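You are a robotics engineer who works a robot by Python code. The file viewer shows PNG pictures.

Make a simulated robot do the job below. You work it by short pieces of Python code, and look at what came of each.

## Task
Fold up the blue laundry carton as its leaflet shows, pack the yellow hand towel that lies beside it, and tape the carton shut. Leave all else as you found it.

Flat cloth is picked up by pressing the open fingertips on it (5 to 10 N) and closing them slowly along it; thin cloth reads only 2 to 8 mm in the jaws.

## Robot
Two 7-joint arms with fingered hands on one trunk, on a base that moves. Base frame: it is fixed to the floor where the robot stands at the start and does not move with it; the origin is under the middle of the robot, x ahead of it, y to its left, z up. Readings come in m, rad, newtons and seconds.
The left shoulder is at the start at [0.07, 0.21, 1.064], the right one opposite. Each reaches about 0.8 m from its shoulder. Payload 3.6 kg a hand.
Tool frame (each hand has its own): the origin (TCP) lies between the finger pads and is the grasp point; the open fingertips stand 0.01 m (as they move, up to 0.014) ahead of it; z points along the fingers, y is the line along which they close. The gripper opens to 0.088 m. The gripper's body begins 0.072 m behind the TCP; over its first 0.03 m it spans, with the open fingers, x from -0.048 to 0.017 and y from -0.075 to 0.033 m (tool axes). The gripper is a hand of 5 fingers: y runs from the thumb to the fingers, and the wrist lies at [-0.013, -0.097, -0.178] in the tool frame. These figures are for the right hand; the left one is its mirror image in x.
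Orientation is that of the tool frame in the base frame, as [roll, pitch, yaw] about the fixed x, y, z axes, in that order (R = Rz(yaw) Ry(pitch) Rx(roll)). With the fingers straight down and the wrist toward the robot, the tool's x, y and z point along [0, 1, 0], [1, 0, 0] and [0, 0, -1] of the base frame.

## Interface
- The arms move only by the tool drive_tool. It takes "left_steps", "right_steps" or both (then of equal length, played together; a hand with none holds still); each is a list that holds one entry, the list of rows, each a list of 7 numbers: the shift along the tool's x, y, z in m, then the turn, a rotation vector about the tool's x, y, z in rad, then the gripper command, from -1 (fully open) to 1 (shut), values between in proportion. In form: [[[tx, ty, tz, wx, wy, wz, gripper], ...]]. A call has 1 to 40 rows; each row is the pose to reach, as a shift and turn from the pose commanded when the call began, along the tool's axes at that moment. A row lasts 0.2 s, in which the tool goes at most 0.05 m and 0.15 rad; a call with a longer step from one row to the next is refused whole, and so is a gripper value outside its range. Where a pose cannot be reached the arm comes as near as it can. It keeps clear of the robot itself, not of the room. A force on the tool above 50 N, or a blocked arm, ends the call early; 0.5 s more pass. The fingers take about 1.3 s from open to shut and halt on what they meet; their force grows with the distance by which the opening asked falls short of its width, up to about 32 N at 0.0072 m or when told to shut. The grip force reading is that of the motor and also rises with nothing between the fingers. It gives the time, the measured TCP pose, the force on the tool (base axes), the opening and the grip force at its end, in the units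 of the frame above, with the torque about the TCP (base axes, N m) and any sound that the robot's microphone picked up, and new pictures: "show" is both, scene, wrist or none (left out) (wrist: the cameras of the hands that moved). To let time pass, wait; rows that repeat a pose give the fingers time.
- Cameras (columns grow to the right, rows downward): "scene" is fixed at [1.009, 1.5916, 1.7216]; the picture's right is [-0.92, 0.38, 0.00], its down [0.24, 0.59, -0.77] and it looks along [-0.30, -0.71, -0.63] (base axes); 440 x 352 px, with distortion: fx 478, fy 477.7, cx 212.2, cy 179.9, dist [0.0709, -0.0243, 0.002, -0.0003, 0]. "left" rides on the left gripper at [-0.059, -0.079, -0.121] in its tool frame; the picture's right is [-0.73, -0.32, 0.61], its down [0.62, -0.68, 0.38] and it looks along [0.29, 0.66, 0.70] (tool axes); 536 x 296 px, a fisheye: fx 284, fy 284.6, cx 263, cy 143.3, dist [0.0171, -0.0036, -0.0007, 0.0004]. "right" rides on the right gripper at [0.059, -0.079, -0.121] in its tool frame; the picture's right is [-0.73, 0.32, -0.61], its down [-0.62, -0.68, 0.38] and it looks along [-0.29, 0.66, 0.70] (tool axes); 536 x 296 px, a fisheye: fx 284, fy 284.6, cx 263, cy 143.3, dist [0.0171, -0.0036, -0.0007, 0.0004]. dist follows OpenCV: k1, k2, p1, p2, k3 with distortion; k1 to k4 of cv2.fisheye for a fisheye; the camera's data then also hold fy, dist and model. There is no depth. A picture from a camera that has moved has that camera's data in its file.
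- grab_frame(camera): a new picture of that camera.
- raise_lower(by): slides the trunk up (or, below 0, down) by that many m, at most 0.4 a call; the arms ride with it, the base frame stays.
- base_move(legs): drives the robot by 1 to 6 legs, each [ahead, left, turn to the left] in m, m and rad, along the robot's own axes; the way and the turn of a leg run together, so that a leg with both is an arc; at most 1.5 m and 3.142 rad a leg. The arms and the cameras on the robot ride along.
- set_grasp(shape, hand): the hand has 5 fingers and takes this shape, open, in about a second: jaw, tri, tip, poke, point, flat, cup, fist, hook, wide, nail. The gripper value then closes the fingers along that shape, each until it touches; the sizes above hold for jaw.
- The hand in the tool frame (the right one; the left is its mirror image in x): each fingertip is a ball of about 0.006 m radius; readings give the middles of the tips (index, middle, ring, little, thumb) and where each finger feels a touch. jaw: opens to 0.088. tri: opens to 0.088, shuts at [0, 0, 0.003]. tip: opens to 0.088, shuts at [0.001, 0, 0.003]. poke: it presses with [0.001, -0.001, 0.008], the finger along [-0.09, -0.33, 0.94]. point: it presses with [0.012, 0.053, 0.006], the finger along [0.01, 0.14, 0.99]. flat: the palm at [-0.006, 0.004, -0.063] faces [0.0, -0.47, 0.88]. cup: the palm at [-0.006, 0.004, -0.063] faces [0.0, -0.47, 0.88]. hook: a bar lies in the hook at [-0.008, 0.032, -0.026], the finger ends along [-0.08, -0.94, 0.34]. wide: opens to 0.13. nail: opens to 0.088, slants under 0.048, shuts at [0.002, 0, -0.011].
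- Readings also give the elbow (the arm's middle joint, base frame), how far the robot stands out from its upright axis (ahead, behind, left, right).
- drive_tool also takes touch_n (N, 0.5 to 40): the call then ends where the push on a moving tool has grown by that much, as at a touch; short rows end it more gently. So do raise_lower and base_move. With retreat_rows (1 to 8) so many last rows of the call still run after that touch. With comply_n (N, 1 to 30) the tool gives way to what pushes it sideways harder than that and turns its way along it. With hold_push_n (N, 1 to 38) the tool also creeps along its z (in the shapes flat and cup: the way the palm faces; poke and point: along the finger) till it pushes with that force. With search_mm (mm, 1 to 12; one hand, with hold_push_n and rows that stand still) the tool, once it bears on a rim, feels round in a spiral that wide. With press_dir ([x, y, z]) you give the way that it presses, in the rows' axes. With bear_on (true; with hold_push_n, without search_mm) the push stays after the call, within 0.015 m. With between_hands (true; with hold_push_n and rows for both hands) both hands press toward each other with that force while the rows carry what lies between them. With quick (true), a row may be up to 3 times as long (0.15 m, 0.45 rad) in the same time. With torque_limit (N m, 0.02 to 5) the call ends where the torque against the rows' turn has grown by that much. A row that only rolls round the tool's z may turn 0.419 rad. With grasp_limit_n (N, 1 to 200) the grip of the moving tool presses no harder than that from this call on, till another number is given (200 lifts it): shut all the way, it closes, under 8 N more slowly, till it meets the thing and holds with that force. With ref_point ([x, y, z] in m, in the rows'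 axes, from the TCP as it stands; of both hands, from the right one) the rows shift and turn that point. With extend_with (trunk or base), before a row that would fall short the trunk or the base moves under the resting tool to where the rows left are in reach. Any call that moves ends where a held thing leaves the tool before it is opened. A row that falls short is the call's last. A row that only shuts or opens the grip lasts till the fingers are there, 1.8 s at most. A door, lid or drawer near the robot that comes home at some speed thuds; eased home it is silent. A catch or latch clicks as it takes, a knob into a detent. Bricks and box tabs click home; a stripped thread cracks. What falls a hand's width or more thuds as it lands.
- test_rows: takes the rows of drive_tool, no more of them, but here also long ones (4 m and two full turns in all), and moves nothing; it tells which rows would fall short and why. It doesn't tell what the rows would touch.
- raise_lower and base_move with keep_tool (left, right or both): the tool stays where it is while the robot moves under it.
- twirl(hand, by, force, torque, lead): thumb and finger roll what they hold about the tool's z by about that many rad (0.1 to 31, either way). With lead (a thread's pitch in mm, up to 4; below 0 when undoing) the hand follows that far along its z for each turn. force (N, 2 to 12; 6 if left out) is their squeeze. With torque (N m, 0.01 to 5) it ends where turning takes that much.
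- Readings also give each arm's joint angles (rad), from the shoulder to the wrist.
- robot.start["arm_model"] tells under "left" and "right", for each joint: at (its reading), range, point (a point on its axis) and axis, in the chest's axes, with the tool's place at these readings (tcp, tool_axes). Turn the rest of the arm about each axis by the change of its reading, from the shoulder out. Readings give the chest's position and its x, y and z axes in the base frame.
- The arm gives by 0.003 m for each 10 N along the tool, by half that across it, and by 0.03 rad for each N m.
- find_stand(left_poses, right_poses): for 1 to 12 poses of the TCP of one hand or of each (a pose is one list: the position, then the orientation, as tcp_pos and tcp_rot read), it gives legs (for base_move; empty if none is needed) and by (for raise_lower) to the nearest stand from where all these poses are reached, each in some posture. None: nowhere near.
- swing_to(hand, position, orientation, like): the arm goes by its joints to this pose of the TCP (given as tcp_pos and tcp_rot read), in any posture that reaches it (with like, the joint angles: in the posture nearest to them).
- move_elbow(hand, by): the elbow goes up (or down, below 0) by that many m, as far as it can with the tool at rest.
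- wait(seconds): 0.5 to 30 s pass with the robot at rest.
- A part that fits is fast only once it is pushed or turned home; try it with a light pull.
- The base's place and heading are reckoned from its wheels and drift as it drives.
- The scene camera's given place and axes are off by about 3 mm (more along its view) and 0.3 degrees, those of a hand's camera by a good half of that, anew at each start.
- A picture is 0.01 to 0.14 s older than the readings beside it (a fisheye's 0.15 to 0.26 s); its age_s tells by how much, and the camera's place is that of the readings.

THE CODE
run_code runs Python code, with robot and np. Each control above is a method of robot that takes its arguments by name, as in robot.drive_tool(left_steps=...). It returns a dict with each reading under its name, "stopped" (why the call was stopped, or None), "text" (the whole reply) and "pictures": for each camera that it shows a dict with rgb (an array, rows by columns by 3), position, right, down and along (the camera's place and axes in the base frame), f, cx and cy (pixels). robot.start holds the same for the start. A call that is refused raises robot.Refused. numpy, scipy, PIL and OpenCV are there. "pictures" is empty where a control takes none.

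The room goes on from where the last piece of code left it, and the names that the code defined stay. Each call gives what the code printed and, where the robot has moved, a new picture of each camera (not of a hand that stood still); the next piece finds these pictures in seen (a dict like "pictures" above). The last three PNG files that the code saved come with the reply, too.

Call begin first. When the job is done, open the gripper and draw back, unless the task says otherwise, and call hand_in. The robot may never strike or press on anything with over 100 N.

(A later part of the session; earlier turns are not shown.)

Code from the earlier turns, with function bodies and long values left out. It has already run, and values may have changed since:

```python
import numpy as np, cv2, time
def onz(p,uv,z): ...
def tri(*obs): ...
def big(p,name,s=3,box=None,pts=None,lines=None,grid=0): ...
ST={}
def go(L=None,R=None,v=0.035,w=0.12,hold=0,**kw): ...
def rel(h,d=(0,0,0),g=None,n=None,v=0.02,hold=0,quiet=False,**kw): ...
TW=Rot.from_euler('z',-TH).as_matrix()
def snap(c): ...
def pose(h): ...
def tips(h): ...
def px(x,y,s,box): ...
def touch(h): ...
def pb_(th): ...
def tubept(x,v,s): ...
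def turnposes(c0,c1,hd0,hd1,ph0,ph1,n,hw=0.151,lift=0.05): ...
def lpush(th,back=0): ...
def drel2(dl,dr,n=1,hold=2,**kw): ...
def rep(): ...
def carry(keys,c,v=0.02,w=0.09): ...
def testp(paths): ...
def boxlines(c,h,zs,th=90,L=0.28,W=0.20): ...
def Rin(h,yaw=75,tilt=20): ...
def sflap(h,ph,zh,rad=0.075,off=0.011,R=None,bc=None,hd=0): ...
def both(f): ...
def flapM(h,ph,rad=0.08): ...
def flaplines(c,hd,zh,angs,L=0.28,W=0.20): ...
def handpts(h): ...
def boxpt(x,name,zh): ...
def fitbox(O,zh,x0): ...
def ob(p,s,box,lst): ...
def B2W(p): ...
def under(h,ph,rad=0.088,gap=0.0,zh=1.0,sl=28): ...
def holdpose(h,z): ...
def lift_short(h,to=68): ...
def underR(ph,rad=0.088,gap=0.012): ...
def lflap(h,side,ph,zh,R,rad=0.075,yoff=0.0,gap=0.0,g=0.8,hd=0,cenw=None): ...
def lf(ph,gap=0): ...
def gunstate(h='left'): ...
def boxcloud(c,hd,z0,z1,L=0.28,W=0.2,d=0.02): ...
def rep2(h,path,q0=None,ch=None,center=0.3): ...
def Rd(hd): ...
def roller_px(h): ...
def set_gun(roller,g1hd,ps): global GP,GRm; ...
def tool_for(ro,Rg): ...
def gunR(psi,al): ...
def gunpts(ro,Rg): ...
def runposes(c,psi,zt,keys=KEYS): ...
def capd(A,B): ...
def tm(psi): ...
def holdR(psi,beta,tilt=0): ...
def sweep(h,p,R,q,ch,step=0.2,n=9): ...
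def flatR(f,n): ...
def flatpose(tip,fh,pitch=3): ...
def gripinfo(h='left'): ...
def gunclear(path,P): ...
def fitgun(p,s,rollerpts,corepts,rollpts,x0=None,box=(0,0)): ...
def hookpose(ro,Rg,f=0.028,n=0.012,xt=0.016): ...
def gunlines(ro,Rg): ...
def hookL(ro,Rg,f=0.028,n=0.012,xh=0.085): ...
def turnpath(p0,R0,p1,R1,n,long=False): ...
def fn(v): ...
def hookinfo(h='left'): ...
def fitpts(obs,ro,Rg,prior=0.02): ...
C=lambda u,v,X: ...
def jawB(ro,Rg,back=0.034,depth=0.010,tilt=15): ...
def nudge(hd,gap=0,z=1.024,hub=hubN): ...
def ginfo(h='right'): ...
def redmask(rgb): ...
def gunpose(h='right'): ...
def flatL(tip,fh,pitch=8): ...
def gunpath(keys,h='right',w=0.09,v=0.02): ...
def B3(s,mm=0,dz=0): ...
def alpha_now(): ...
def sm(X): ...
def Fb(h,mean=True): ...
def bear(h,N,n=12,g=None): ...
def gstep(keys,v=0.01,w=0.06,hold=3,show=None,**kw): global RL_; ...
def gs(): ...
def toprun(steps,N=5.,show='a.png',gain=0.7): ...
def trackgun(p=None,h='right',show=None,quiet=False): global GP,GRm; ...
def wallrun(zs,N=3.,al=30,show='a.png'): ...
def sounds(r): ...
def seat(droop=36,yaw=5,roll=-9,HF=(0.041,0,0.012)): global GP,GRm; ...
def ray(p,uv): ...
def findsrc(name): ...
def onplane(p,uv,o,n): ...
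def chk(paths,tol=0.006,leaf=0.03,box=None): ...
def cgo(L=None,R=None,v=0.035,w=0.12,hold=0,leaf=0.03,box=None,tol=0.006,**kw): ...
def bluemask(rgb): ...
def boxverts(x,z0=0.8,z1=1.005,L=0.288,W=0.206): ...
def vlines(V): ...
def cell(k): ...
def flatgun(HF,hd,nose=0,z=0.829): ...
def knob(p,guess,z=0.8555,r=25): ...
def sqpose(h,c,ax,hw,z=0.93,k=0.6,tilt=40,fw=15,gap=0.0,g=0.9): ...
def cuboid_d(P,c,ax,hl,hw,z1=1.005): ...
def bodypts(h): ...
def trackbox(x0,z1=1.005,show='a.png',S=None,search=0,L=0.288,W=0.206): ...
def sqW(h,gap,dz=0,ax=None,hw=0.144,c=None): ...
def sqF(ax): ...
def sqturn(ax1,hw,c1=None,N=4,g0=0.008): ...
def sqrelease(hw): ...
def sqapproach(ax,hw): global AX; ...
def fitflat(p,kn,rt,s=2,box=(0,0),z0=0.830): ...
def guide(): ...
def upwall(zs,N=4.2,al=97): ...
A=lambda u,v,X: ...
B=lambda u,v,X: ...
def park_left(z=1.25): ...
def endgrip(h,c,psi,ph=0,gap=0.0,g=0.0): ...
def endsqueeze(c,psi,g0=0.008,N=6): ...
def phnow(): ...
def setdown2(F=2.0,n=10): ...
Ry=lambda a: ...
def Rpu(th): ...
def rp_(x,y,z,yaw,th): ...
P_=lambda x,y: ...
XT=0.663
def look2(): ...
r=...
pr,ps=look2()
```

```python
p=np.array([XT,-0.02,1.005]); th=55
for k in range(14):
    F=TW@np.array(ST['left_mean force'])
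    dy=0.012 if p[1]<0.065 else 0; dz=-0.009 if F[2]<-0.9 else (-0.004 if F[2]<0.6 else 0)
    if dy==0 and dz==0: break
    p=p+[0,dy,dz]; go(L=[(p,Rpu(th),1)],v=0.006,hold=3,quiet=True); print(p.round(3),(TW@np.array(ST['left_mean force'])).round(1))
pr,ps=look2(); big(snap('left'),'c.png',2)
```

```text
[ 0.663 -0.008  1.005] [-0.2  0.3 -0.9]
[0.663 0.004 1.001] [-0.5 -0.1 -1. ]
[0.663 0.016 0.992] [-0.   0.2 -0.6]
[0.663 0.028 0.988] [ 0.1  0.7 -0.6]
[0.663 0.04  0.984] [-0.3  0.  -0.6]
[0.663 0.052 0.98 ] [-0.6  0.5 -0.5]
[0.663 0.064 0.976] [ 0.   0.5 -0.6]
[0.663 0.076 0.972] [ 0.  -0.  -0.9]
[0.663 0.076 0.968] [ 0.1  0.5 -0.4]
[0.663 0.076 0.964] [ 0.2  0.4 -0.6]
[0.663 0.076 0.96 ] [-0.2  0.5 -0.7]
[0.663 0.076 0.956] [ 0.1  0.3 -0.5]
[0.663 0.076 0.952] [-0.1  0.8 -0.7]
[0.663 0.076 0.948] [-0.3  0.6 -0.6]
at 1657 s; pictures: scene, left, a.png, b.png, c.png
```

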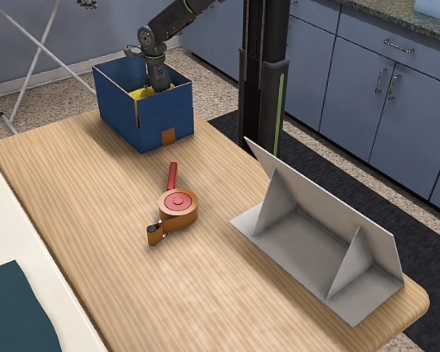

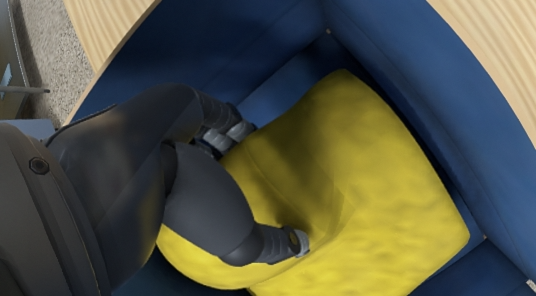

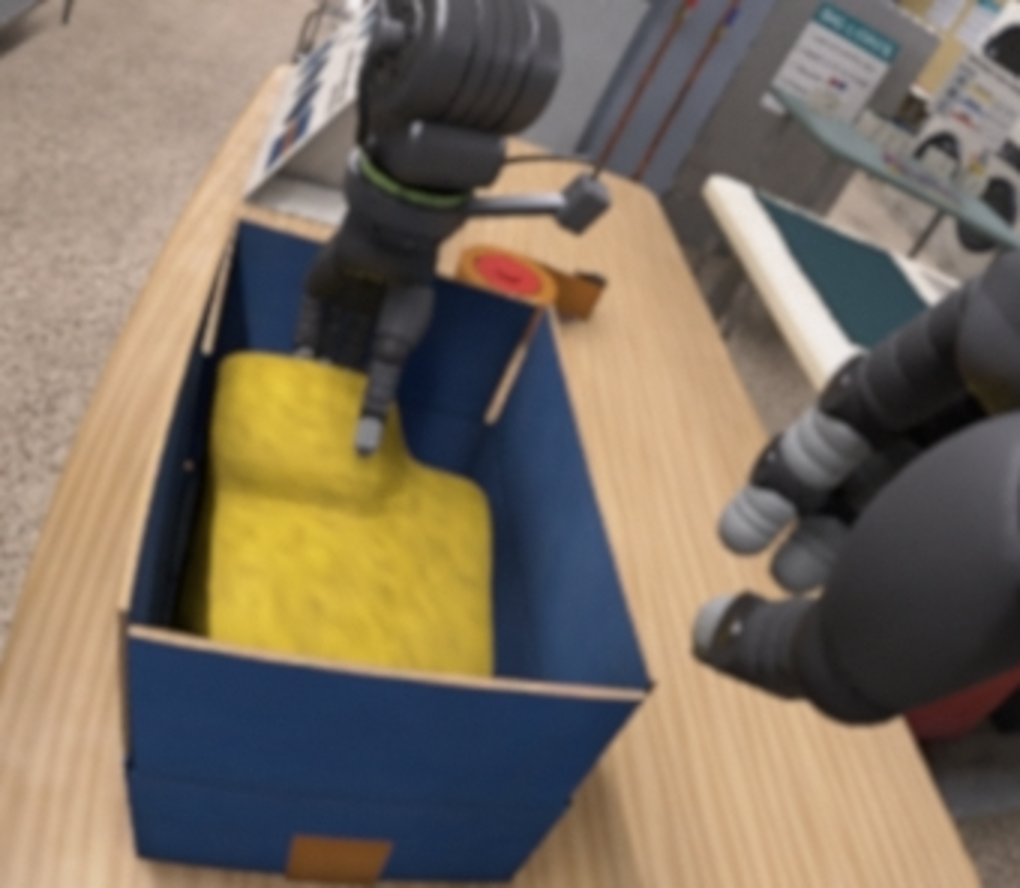

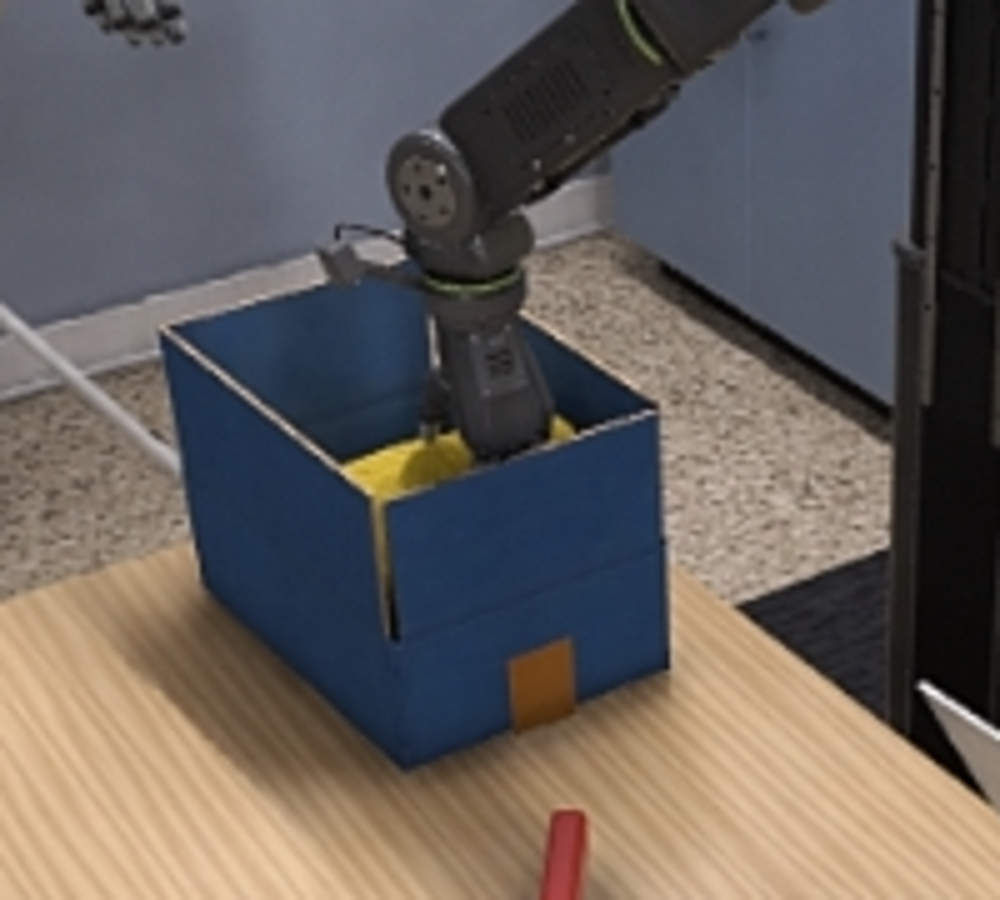

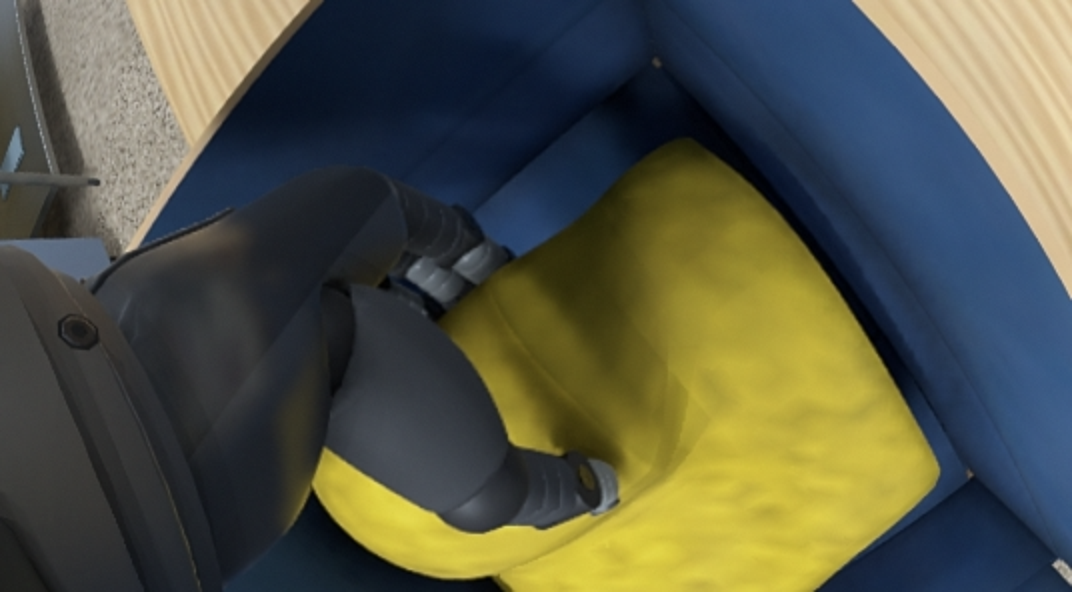

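```python
for k in range(9):
    F=TW@np.array(ST['left_mean force'])
    if F[2]>0.8 or p[2]<0.885: break
    p=p+[0,0.003 if p[1]<0.088 else 0,-0.008]; go(L=[(p,Rpu(th),1)],v=0.004,hold=3,quiet=True); print(p.round(3),(TW@np.array(ST['left_mean force'])).round(1))
pr,ps=look2(); big(snap('left'),'c.png',2)
```

```text
[0.663 0.079 0.94 ] [-0.1  0.3 -0.5]
[0.663 0.082 0.932] [ 0.   0.3 -0.1]
[0.663 0.085 0.924] [-0.6  0.4 -0.5]
[0.663 0.088 0.916] [-0.3  0.5 -0.4]
[0.663 0.088 0.908] [-0.   0.3 -0.6]
[0.663 0.088 0.9  ] [ 0.1  0.3 -0.7]
[0.663 0.088 0.892] [-0.2  0.  -0.7]
[0.663 0.088 0.884] [-0.3  0.4 -1. ]
at 1667 s; pictures: scene, left, a.png, b.png, c.png
```

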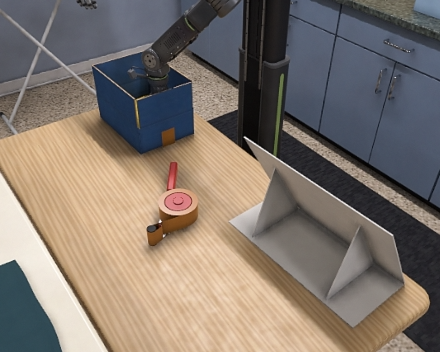

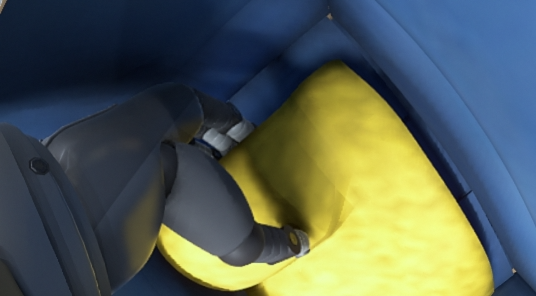

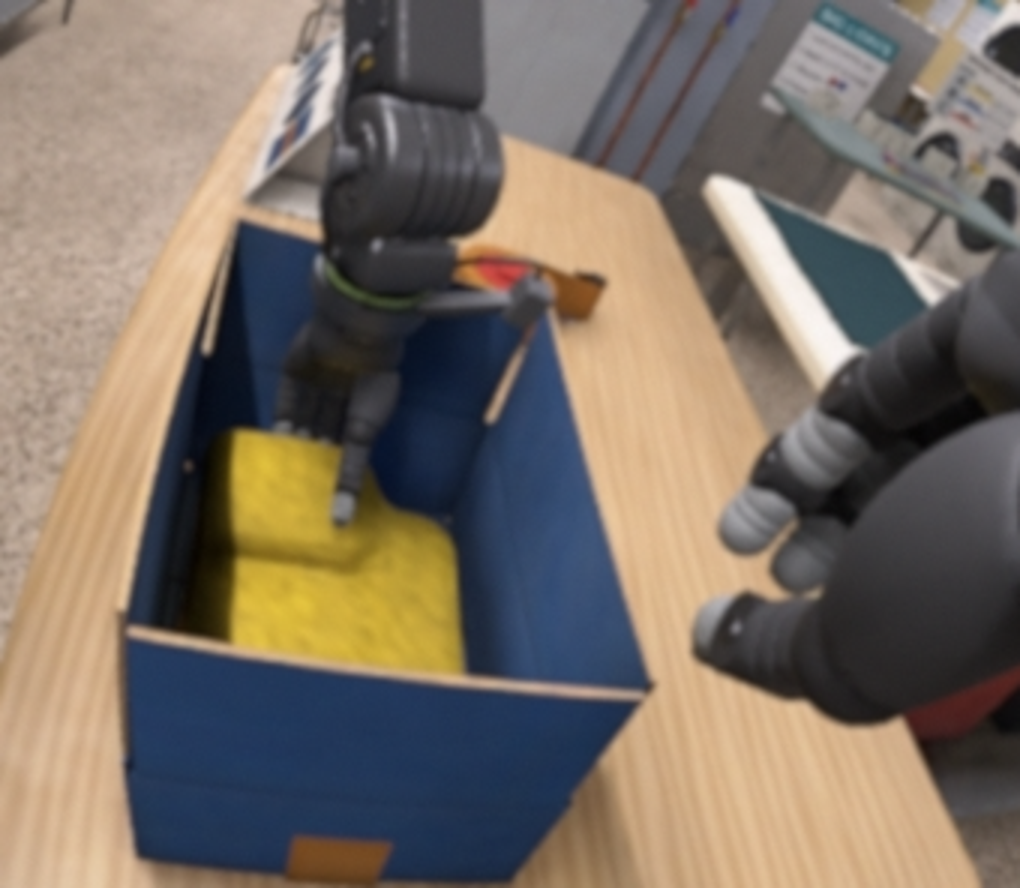

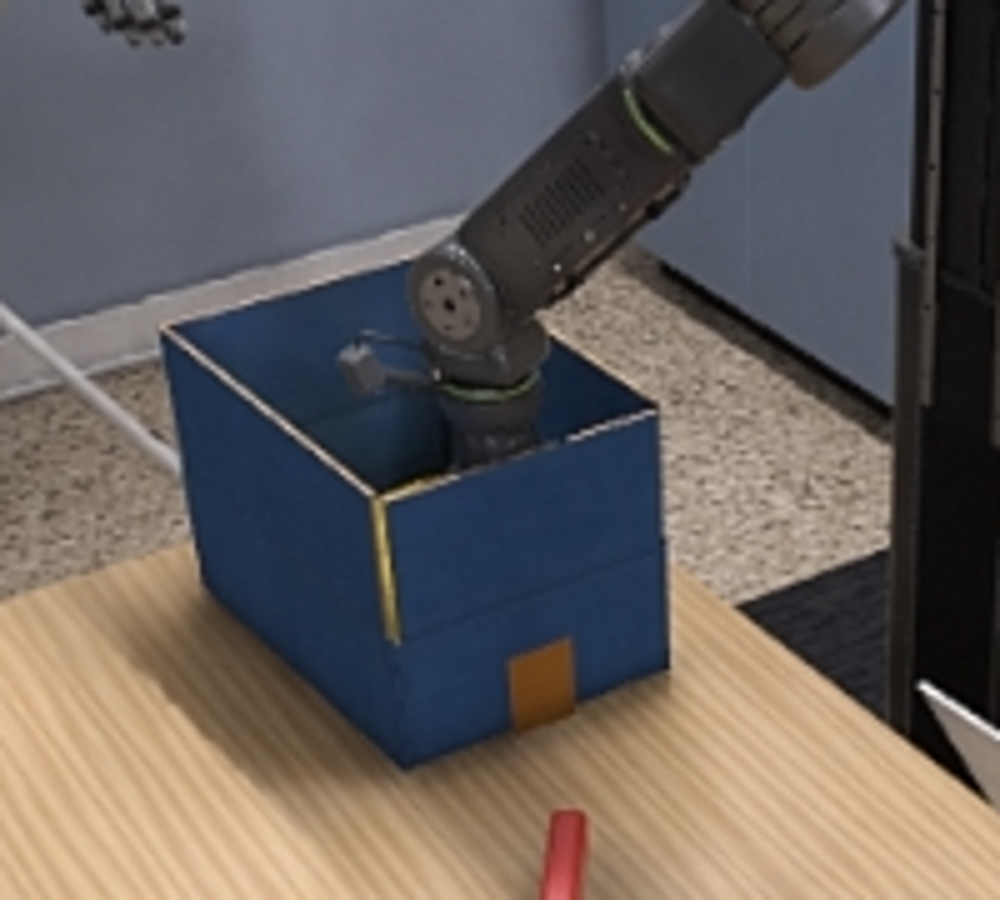

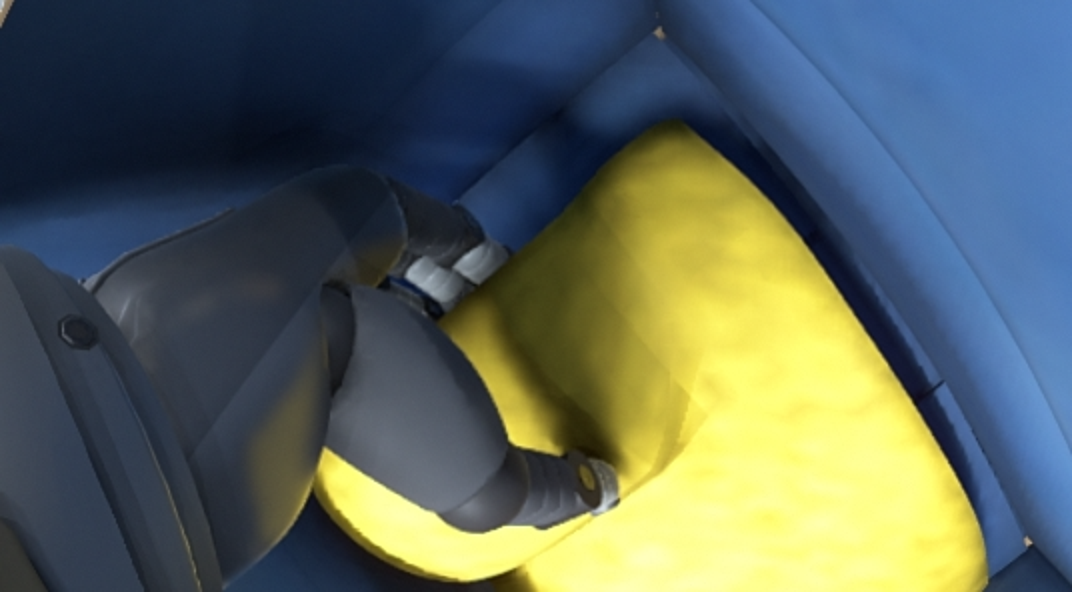

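```python
for n in ['rel','drel2','go','look2','sflap','lflap','lf','snap','big','trackbox','cgo','plan','play','chk']:
    try:
        print(findsrc(n))
    except Exception as e:
        print(n,'ERR',e)
print(pose('left'),pose('right'))
```

```text
h]))@n)\n    p=p+n*(0.0085+gap-(T@n).min())\n    return BC+Rz(hd)@p,Rz(hd)@R,g\n")]
[('code73', "def lf(ph,gap=0): return dict(left=lflap('left','far',ph,1.0,RLf,yoff=0.015,gap=gap),right=lflap('right','near',ph,1.0,RRf,yoff=-0.015,gap=gap))\n"), ('code74', "def lf(ph,gap=0): return dict(left=lflap('left','far',ph,1.0,RLf,yoff=0.02,gap=gap),right=lflap('right','near',ph,1.0,RRf,yoff=-0.02,gap=gap))\n"), ('code87', "def lf(ph,gap=0):\n    hd=HD*np.interp(ph,[10,50],[1,0.0])\n    return dict(left=lflap('left','far',ph,1.0,RLf,rad=np.interp(ph,[50,90],[0.075,0.06]),yoff=0.0,gap=gap,g=-0.9,hd=hd,cenw=[0,4]),right=lflap('right','near',ph,1.0,RRf,rad=np.interp(ph,[50,90],[0.075,0.055]),yoff=-0.005,gap=gap,hd=hd))\n"), ('code88', "def lf(ph,gap=0):\n    hd=HD*np.interp(ph,[25,60],[1,0.0])\n    return dict(left=lflap('left','far',ph,1.0,RLf,rad=np.interp(ph,[40,90],[0.082,0.06]),yoff=0.0,gap=gap,g=-0.9,hd=hd,cenw=[0,4]),right=lflap('right','near',max(ph,8),1.0,RRf,rad=np.interp(ph,[30,60],[0.035,0.055]),yoff=-0.005,gap=gap,hd=hd))\n"), ('code89', "def lf(ph,gap=0):\n    hd=np.interp(ph,[36,50],[6.3,10])\n    return dict(left=lflap('left','far',ph,1.0,RLf,rad=np.interp(ph,[40,90],[0.082,0.065]),yoff=0.0,gap=gap,g=-0.9,hd=hd,cenw=[0,4]),right=lflap('right','near',max(ph,8),1.0,RRf,rad=np.interp(ph,[30,60],[0.035,0.058]),yoff=-0.005,gap=gap,hd=hd))\n")]
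[('code4', "def snap(c): return robot.grab_frame(camera=c)['pictures'][c]\n"), ('code9', "def snap(c):\n    q=toT(robot.grab_frame(camera=c)['pictures'][c])\n    if c=='scene':\n        for k in('right','down','along'): q[k]=SC[0]@q[k]\n        q['position']=SC[0]@q['position']+SC[1]\n    return q\n")]
[('code2', "def big(p,name,s=3,box=None,pts=None,lines=None,grid=0):\n    im=Image.fromarray(p['rgb'])\n    if box is None: box=(0,0,im.width,im.height)\n    im=im.crop(box).resize(((box[2]-box[0])*s,(box[3]-box[1])*s),Image.BICUBIC)\n    d=ImageDraw.Draw(im)\n    T=lambda uv:((uv[0]+.5-box[0])*s-.5,(uv[1]+.5-box[1])*s-.5)\n    if grid:\n        for u in range((box[0]//grid+1)*grid,box[2],grid):\n            x=T((u,0))[0]; d.line([(x,0),(x,8)],fill=(255,255,0)); d.text((x+2,8),str(u),fill=(255,255,0))\n        for v in range((box[1]//grid+1)*grid,box[3],grid):\n            y=T((0,v))[1]; d.line([(0,y),(8,y)],fill=(255,255,0)); d.text((10,y-5),str(v),fill=(255,255,0))\n    if pts is not None:\n        for X in pts:\n            x,y=T(proj(p,X)); d.ellipse([x-3,y-3,x+3,y+3],outline=(255,0,0))\n    if lines is not None:\n        for a,b in lines:\n            P=proj(p,np.linspace(a,b,20)); d.line([T(q) for q in P],fill=(0,255,0))\n    if name: im.save(name)\n    return im\n")]
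[('code211', "def trackbox(x0,z1=1.005,show='a.png',S=None,search=0):\n    S=snap('scene') if S is None else S\n    up=cv2.resize(S['rgb'],None,fx=3,fy=3,interpolation=cv2.INTER_CUBIC); M=cv2.morphologyEx(bluemask(up),cv2.MORPH_OPEN,np.ones((5,5),np.uint8))\n    n,lab,st,cen=cv2.connectedComponentsWithStats(M); c=proj(S,np.array([x0[0],x0[1],0.9]))\n    keep=[i for i in range(1,n) if st[i,4]>800 and np.linalg.norm((cen[i]-1)/3-c)<70]; M=np.isin(lab,keep).astype(np.uint8)\n    C=np.vstack([k[:,0] for k in cv2.findContours(M,cv2.RETR_EXTERNAL,cv2.CHAIN_APPROX_NONE)[0]]); H=cv2.convexHull(C)\n    C=np.array([p for p in C[::4] if cv2.pointPolygonTest(H,(float(p[0]),float(p[1])),True)<3],float); C=(C+0.5)/3-0.5\n    def res(x):\n        P=proj(S,boxverts(x,z1=z1)); Hh=cv2.convexHull(P.astype(np.float32),returnPoints=False)[:,0]; P=P[Hh]; E=np.roll(P,-1,0)-P; N=np.c_[E[:,1],-E[:,0]]; N/=np.linalg.norm(N,axis=1)[:,None]\n        N*=np.sign(((P-P.mean(0))*N).sum(1))[:,None]\n        return ((C[:,None]-P[None])*N[None]).sum(2).max(1)+0.3\n    fs=[least_squares(res,np.array(x0,float)+[0,0,d],loss='soft_l1',f_scale=0.5,x_scale=[0.003,0.003,1],diff_step=1e-4) for d in np.arange(-search,search+1,15)]\n    f=min(fs,key=lambda f:f.cost); print('box',f.x.round(4),'med res %.2f n %d'%(np.median(np.abs(f.fun)),len(C)))\n    if show:\n        u,v=proj(S,np.array([f.x[0],f.x[1],0.9])).astype(int); big(S,show,5,box=(max(0,u-90),max(0,v-80),u+90,v+70),lines=vlines(boxverts(f.x,z1=z1)))\n    return f.x\n"), ('code229', "def trackbox(x0,z1=1.005,show='a.png',S=None,search=0,L=0.288,W=0.206):\n    S=snap('scene') if S is None else S\n    up=cv2.resize(S['rgb'],None,fx=3,fy=3,interpolation=cv2.INTER_CUBIC); M=cv2.morphologyEx(bluemask(up),cv2.MORPH_OPEN,np.ones((5,5),np.uint8))\n    n,lab,st,cen=cv2.connectedComponentsWithStats(M);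 c=proj(S,np.array([x0[0],x0[1],0.9]))\n    keep=[i for i in range(1,n) if st[i,4]>800 and np.linalg.norm((cen[i]-1)/3-c)<70]; M=np.isin(lab,keep).astype(np.uint8)\n    C=np.vstack([k[:,0] for k in cv2.findContours(M,cv2.RETR_EXTERNAL,cv2.CHAIN_APPROX_NONE)[0]]); H=cv2.convexHull(C)\n    C=np.array([p for p in C[::4] if cv2.pointPolygonTest(H,(float(p[0]),float(p[1])),True)<3],float); C=(C+0.5)/3-0.5\n    def res(x):\n        P=proj(S,boxverts(x,z1=z1,L=L,W=W)); Hh=cv2.convexHull(P.astype(np.float32),returnPoints=False)[:,0]; P=P[Hh]; E=np.roll(P,-1,0)-P; N=np.c_[E[:,1],-E[:,0]]; N/=np.linalg.norm(N,axis=1)[:,None]\n        N*=np.sign(((P-P.mean(0))*N).sum(1))[:,None]\n        return ((C[:,None]-P[None])*N[None]).sum(2).max(1)+x[3]\n    fs=[least_squares(res,np.r_[np.array(x0[:3],float)+[0,0,d],1.2],loss='cauchy',f_scale=0.5,x_scale=[0.003,0.003,1,0.5]) for d in np.arange(-search,search+1,10)]\n    f=min(fs,key=lambda f:f.cost); print('box',f.x.round(4),'med res %.2f n %d'%(np.median(np.abs(f.fun)),len(C)))\n    if show:\n        u,v=proj(S,np.array([f.x[0],f.x[1],0.9])).astype(int); big(S,show,5,box=(max(0,u-90),max(0,v-80),u+90,v+70),lines=vlines(boxverts(f.x,z1=z1,L=L,W=W)))\n    return f.x[:3]\n")]
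[('code209', 'def cgo(L=None,R=None,v=0.035,w=0.12,hold=0,leaf=0.03,box=None,tol=0.006,**kw): return play(chk(plan(L,R,v,w,hold),tol,leaf,box),**kw)\n')]
[('code4', "def plan(L=None,R=None,v=0.035,w=0.12,hold=0):\n    W={h:fill(h,x) for h,x in(('left',L),('right',R)) if x is not None}\n    paths={h:[] for h in W}\n    m=len(next(iter(W.values())))\n    for i in range(m-1):\n        n=max(nsteps(W[h][i],W[h][i+1],v,w) for h in W)\n        for h in W: paths[h]+=interp(W[h][i],W[h][i+1],n)\n    for h in W: paths[h]+=[paths[h][-1]]*hold\n    return paths\n")]
[('code4', "def play(paths,quiet=False,show='none',**kw):\n    n=len(next(iter(paths.values()))); i=0\n    while i<n:\n        args={h+'_steps':[mkrows(h,paths[h][i:i+40])] for h in paths}\n        r=upd(robot.drive_tool(**args,show=show,**kw))\n        for h in paths: GR[h]=paths[h][i:i+40][-1][2]\n        i+=40\n        if r['stopped']: break\n    if not quiet: brief(r,tuple(paths))\n    return r\n"), ('code23', "def play(paths,quiet=False,show='none',strict=True,**kw):\n    n=len(next(iter(paths.values()))); i=0\n    while i<n:\n        args={h+'_steps':[mkrows(h,paths[h][i:i+40])] for h in paths}\n        r=upd(robot.drive_tool(**args,show=show,**kw))\n        for h in paths: GR[h]=paths[h][i:i+40][-1][2]\n        i+=40\n        if r['stopped'] or 'out of reach' in r['text']: break\n    bad='out of reach' in r['text'] or (r['stopped'] and 'touch_n' not in kw and 'torque_limit' not in kw)\n    if not quiet or bad: brief(r,tuple(paths))\n    if bad and strict: raise Short('fell short or stopped')\n    return r\n")]
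[('code209', "def chk(paths,tol=0.006,leaf=0.03,box=None):\n    ok=True\n    for h,path in paths.items():\n        o=rep2(h,path)\n        if max(x[1] for x in o)>tol or max(x[2] for x in o)>0.04 or min(clear(h,x[0]) for x in o)<leaf: ok=False\n        if box is not None and min(clear(h,x[0],None,BOXP) for x in o)<box: ok=False\n    if not ok: raise Short('check failed')\n    return paths\n")]
(array([0.6631, 0.0878, 0.884 ]), array([[-1.    , -0.0024,  0.0029],
       [-0.0036,  0.8164, -0.5774],
       [-0.001 , -0.5774, -0.8164]])) (array([ 0.6919, -0.1939,  1.158 ]), array([[-0.8627,  0.5057,  0.0055],
       [ 0.4586,  0.7775,  0.4303],
       [ 0.2133,  0.3738, -0.9026]]))
at 1667 s; pictures: none, as the robot has not moved
```

```python
def last(n):
    r=findsrc(n)
    if not r: print(n,'none'); return
    k,s=r[-1]; print('#',k); print(s)
for n in ['rel','drel2','go','look2','sflap','lflap','fill','Rd','Rin','Rpu','swing','base_to','chest_at','shape','brief']:
    last(n)
```

```text
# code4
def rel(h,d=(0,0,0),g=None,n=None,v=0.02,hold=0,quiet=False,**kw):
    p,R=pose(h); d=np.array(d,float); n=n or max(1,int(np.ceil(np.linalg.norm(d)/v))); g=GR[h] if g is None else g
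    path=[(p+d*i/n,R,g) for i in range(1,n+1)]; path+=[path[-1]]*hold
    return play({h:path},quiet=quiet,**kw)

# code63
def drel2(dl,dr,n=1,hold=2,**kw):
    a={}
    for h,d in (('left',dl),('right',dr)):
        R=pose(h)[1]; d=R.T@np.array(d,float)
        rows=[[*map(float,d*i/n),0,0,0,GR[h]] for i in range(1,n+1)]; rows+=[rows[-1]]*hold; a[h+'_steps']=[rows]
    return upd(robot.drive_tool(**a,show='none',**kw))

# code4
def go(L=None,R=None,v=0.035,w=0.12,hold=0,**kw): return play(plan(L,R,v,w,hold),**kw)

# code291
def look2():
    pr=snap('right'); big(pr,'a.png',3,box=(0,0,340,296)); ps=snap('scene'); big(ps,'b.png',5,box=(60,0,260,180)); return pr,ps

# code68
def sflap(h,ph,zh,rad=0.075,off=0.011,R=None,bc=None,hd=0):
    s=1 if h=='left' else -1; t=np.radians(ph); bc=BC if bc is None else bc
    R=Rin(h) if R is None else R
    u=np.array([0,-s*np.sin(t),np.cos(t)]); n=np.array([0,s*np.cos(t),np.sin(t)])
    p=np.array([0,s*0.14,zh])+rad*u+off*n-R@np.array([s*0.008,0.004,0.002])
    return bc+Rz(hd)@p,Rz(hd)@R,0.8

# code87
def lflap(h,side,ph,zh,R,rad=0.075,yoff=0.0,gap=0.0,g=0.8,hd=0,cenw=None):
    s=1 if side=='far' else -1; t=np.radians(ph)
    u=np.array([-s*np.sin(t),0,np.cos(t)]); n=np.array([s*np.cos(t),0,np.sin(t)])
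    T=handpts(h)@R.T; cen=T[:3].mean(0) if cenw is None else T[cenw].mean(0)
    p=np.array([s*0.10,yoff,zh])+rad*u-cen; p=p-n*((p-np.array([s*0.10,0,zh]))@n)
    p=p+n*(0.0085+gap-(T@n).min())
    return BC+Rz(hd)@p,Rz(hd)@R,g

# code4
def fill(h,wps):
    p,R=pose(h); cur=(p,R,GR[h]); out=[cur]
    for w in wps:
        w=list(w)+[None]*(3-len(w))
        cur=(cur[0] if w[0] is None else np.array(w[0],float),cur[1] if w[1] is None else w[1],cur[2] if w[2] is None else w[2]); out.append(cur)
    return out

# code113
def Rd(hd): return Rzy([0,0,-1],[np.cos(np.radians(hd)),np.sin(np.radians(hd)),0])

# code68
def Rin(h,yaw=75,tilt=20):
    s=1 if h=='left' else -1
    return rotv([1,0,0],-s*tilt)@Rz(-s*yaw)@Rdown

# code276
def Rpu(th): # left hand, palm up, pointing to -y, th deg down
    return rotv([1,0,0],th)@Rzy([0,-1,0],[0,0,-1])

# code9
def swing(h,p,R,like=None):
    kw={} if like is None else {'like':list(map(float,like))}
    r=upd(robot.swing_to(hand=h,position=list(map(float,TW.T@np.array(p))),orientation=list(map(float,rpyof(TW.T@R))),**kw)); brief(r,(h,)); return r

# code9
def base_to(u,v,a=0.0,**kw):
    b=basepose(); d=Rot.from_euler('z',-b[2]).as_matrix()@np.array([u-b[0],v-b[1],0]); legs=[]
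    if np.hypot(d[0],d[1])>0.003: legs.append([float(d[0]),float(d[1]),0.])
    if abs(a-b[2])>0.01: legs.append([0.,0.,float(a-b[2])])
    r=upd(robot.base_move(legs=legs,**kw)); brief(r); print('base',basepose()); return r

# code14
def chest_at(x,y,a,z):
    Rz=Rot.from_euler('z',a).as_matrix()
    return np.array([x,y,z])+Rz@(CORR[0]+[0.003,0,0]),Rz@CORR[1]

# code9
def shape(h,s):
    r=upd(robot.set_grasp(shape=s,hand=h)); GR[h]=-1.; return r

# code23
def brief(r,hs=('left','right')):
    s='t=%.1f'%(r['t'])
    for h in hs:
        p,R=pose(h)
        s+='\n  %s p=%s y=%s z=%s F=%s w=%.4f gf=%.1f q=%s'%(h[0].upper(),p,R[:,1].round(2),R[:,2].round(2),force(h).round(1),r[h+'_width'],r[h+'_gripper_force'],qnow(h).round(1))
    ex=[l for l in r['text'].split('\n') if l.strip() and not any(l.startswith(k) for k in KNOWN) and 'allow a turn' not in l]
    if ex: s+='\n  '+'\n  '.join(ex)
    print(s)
at 1667 s; pictures: none, as the robot has not moved
```

```python
print(tips('left').round(3))
r=rel('left',g=-0.1,hold=2)
print(tips('left').round(3), touch('left'))
pr,ps=look2()
```

```text
[[0.668 0.112 0.862]
 [0.654 0.113 0.864]
 [0.641 0.115 0.865]
 [0.627 0.118 0.875]
 [0.663 0.063 0.898]]
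t=1668.9
  L p=[0.6632 0.0882 0.884 ] y=[-0.    0.82 -0.57] z=[ 0.   -0.57 -0.82] F=[-0.1  1.  -0.1] w=0.0521 gf=8.2 q=[ 1.3  0.4 -2.2  1.4 -1.7  0.8 -0.4]
  left_mean force: [-0.13, 0.03, -0.2]
  left_touch: [[-0.0046, 0.029, 0.0026], [0.0083, 0.0293, 0.003], [0.0239, 0.029, -0.0003], -, [0.0, -0.027, 0.0034]]
  right_mean force: [0.07, -0.01, -0.1]
[[0.668 0.113 0.862]
 [0.654 0.114 0.863]
 [0.64  0.116 0.865]
 [0.627 0.118 0.875]
 [0.664 0.061 0.899]] [[0.668, 0.11, 0.865], [0.655, 0.11, 0.865], [0.639, 0.112, 0.868], None, [0.663, 0.064, 0.897]]
at 1669 s; pictures: scene, left, a.png, b.png
```

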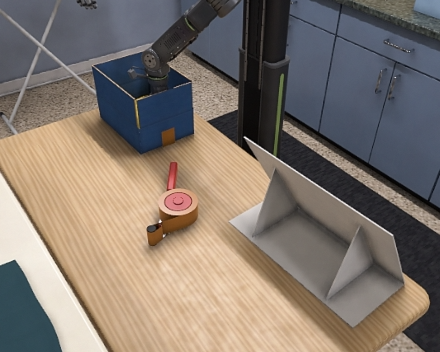

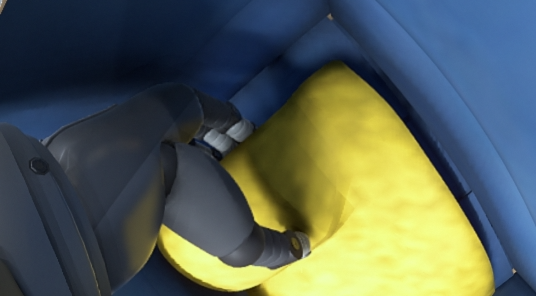

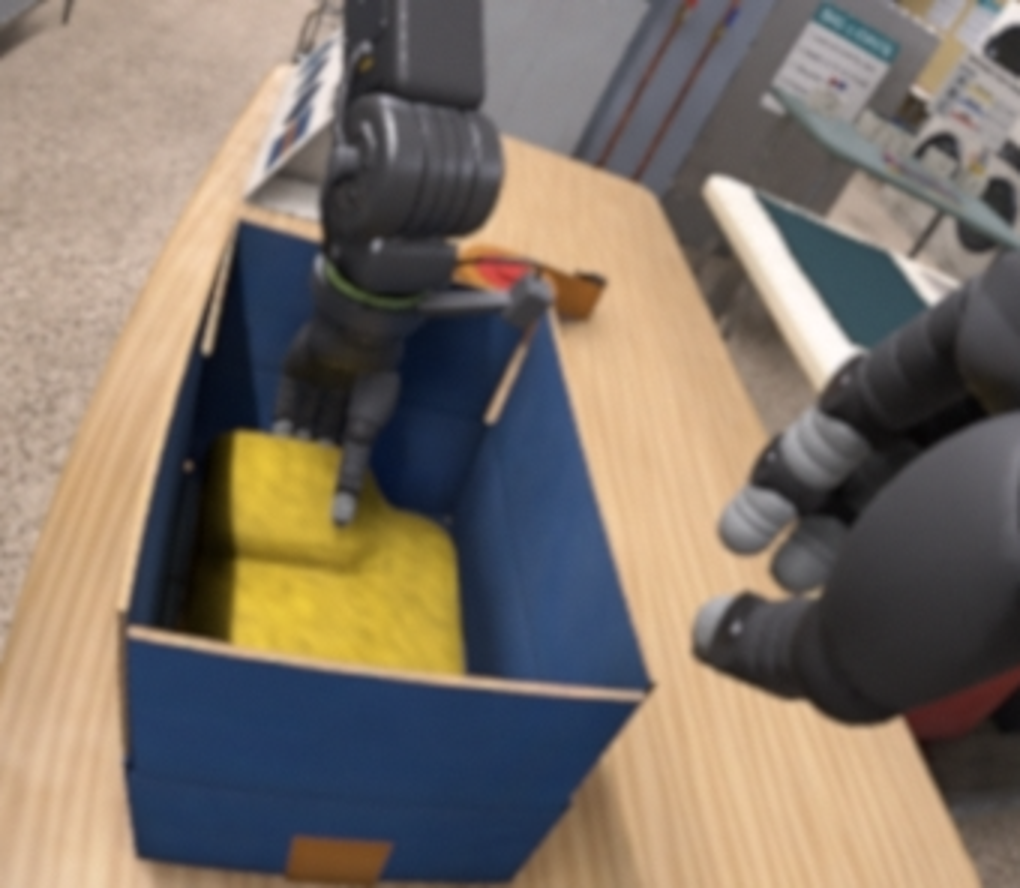

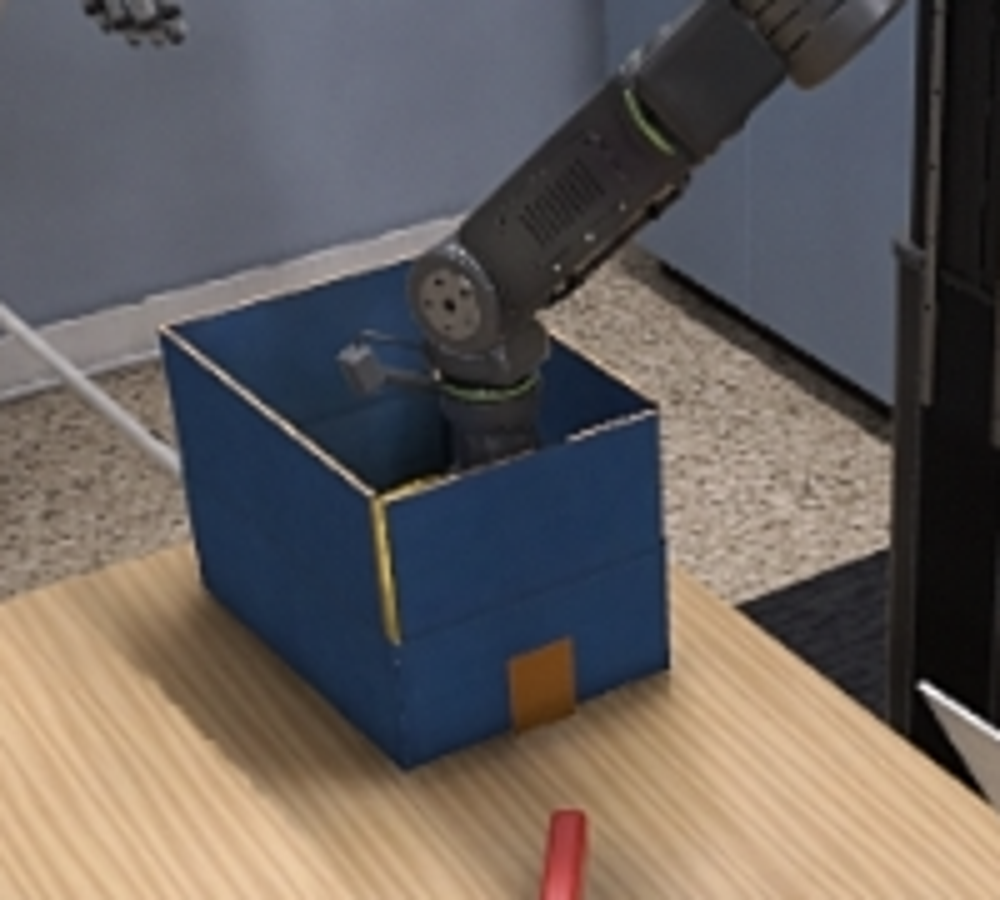

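```python
r=rel('left',g=-0.5,hold=2)
print(tips('left').round(3), touch('left'))
r=rel('left',(0,0.006,0.015),hold=1,touch_n=4)
print(tips('left').round(3), touch('left'))
pr,ps=look2()
```

```text
t=1670.8
  L p=[0.6632 0.0878 0.8841] y=[-0.    0.82 -0.58] z=[ 0.   -0.58 -0.82] F=[-0.6  1.2  0.4] w=0.0685 gf=0.0 q=[ 1.3  0.4 -2.2  1.4 -1.7  0.8 -0.4]
  left_mean force: [-0.09, 0.23, -0.34]
  left_touch: [-, -, -, [0.0358, 0.0334, -0.0151], -]
  right_mean force: [-0.04, 0.22, -0.05]
[[0.668 0.119 0.859]
 [0.654 0.119 0.859]
 [0.64  0.12  0.862]
 [0.627 0.127 0.871]
 [0.663 0.053 0.905]] [None, None, None, [0.627, 0.124, 0.877], None]
t=1672.0
  L p=[0.6639 0.0929 0.8976] y=[-0.    0.82 -0.58] z=[ 0.   -0.58 -0.82] F=[0.4 0.1 0. ] w=0.0680 gf=0.0 q=[ 1.4  0.4 -2.2  1.4 -1.8  0.8 -0.4]
[[0.669 0.123 0.873]
 [0.655 0.124 0.872]
 [0.641 0.125 0.875]
 [0.628 0.132 0.884]
 [0.664 0.058 0.918]] []
at 1672 s; pictures: scene, left, a.png, b.png
```

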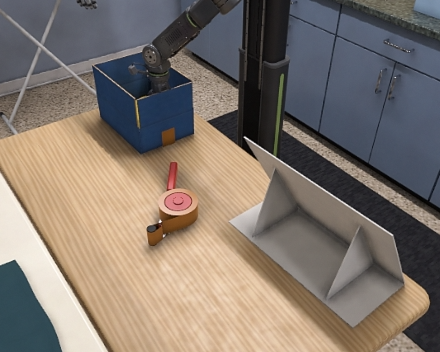

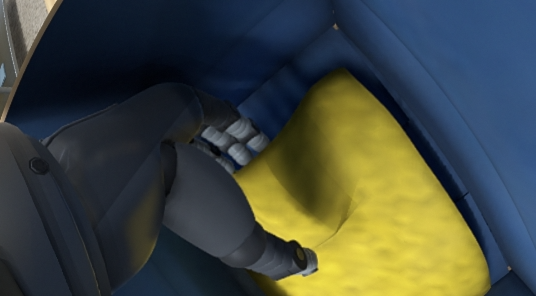

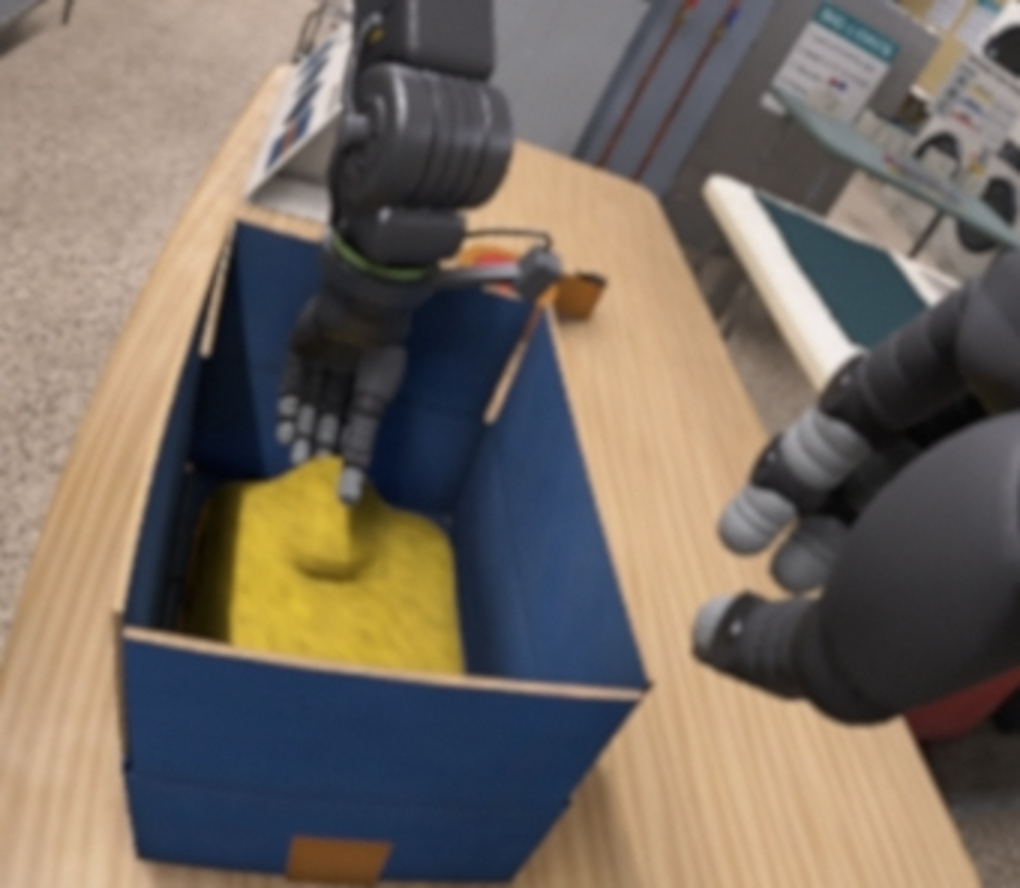

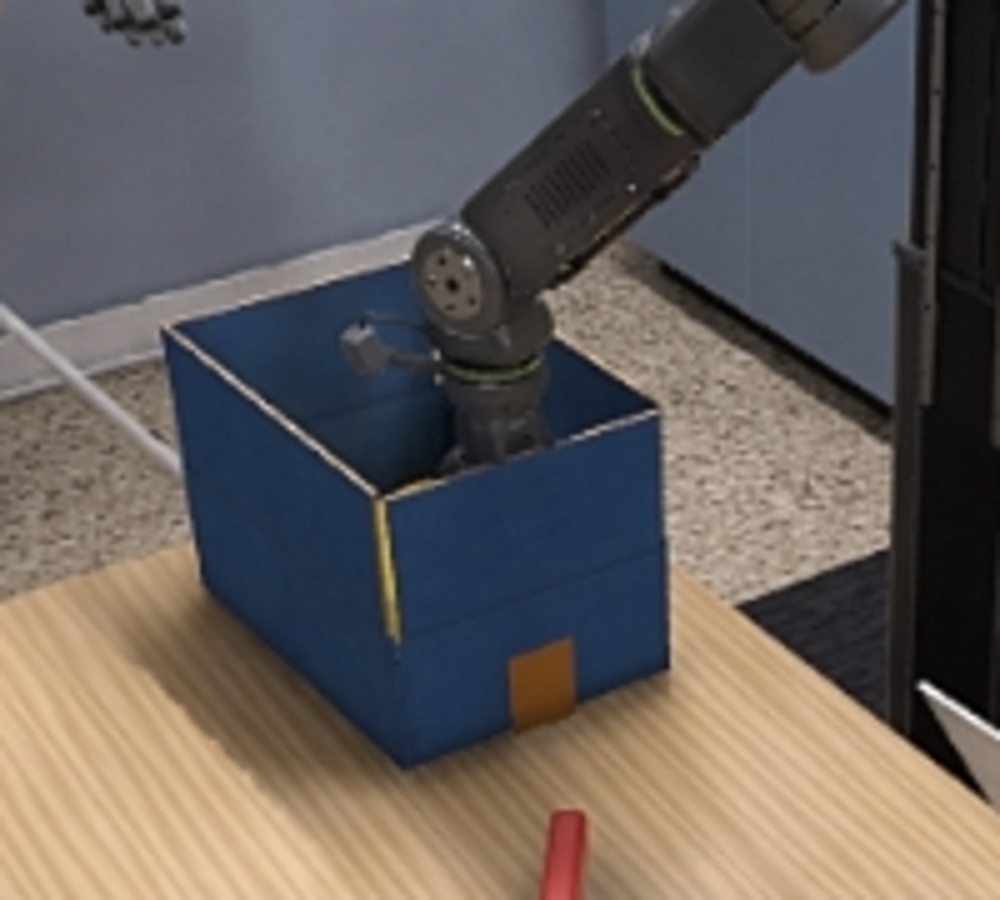

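```python
r=cgo(L=[([0.664,0.099,0.915],Rpu(66),-0.5)],v=0.01,w=0.06,hold=1,touch_n=5)
print(tips('left').round(3), touch('left'))
pr,ps=look2()
```

```text
left err 0.000 0.000 marg 0.25 leaf 0.337 box -0.029 qend [ 1.29  0.43 -2.05  1.44 -1.91  1.16 -0.37]
t=1673.4
  L p=[0.6642 0.099  0.916 ] y=[-0.    0.91 -0.41] z=[-0.   -0.41 -0.91] F=[ 0.8 -1.  -0.4] w=0.0680 gf=0.1 q=[ 1.4  0.4 -2.2  1.5 -1.8  1.1 -0.3]
[[0.67  0.134 0.898]
 [0.655 0.134 0.897]
 [0.641 0.135 0.9  ]
 [0.628 0.14  0.911]
 [0.664 0.061 0.929]] []
at 1673 s; pictures: scene, left, a.png, b.png
```

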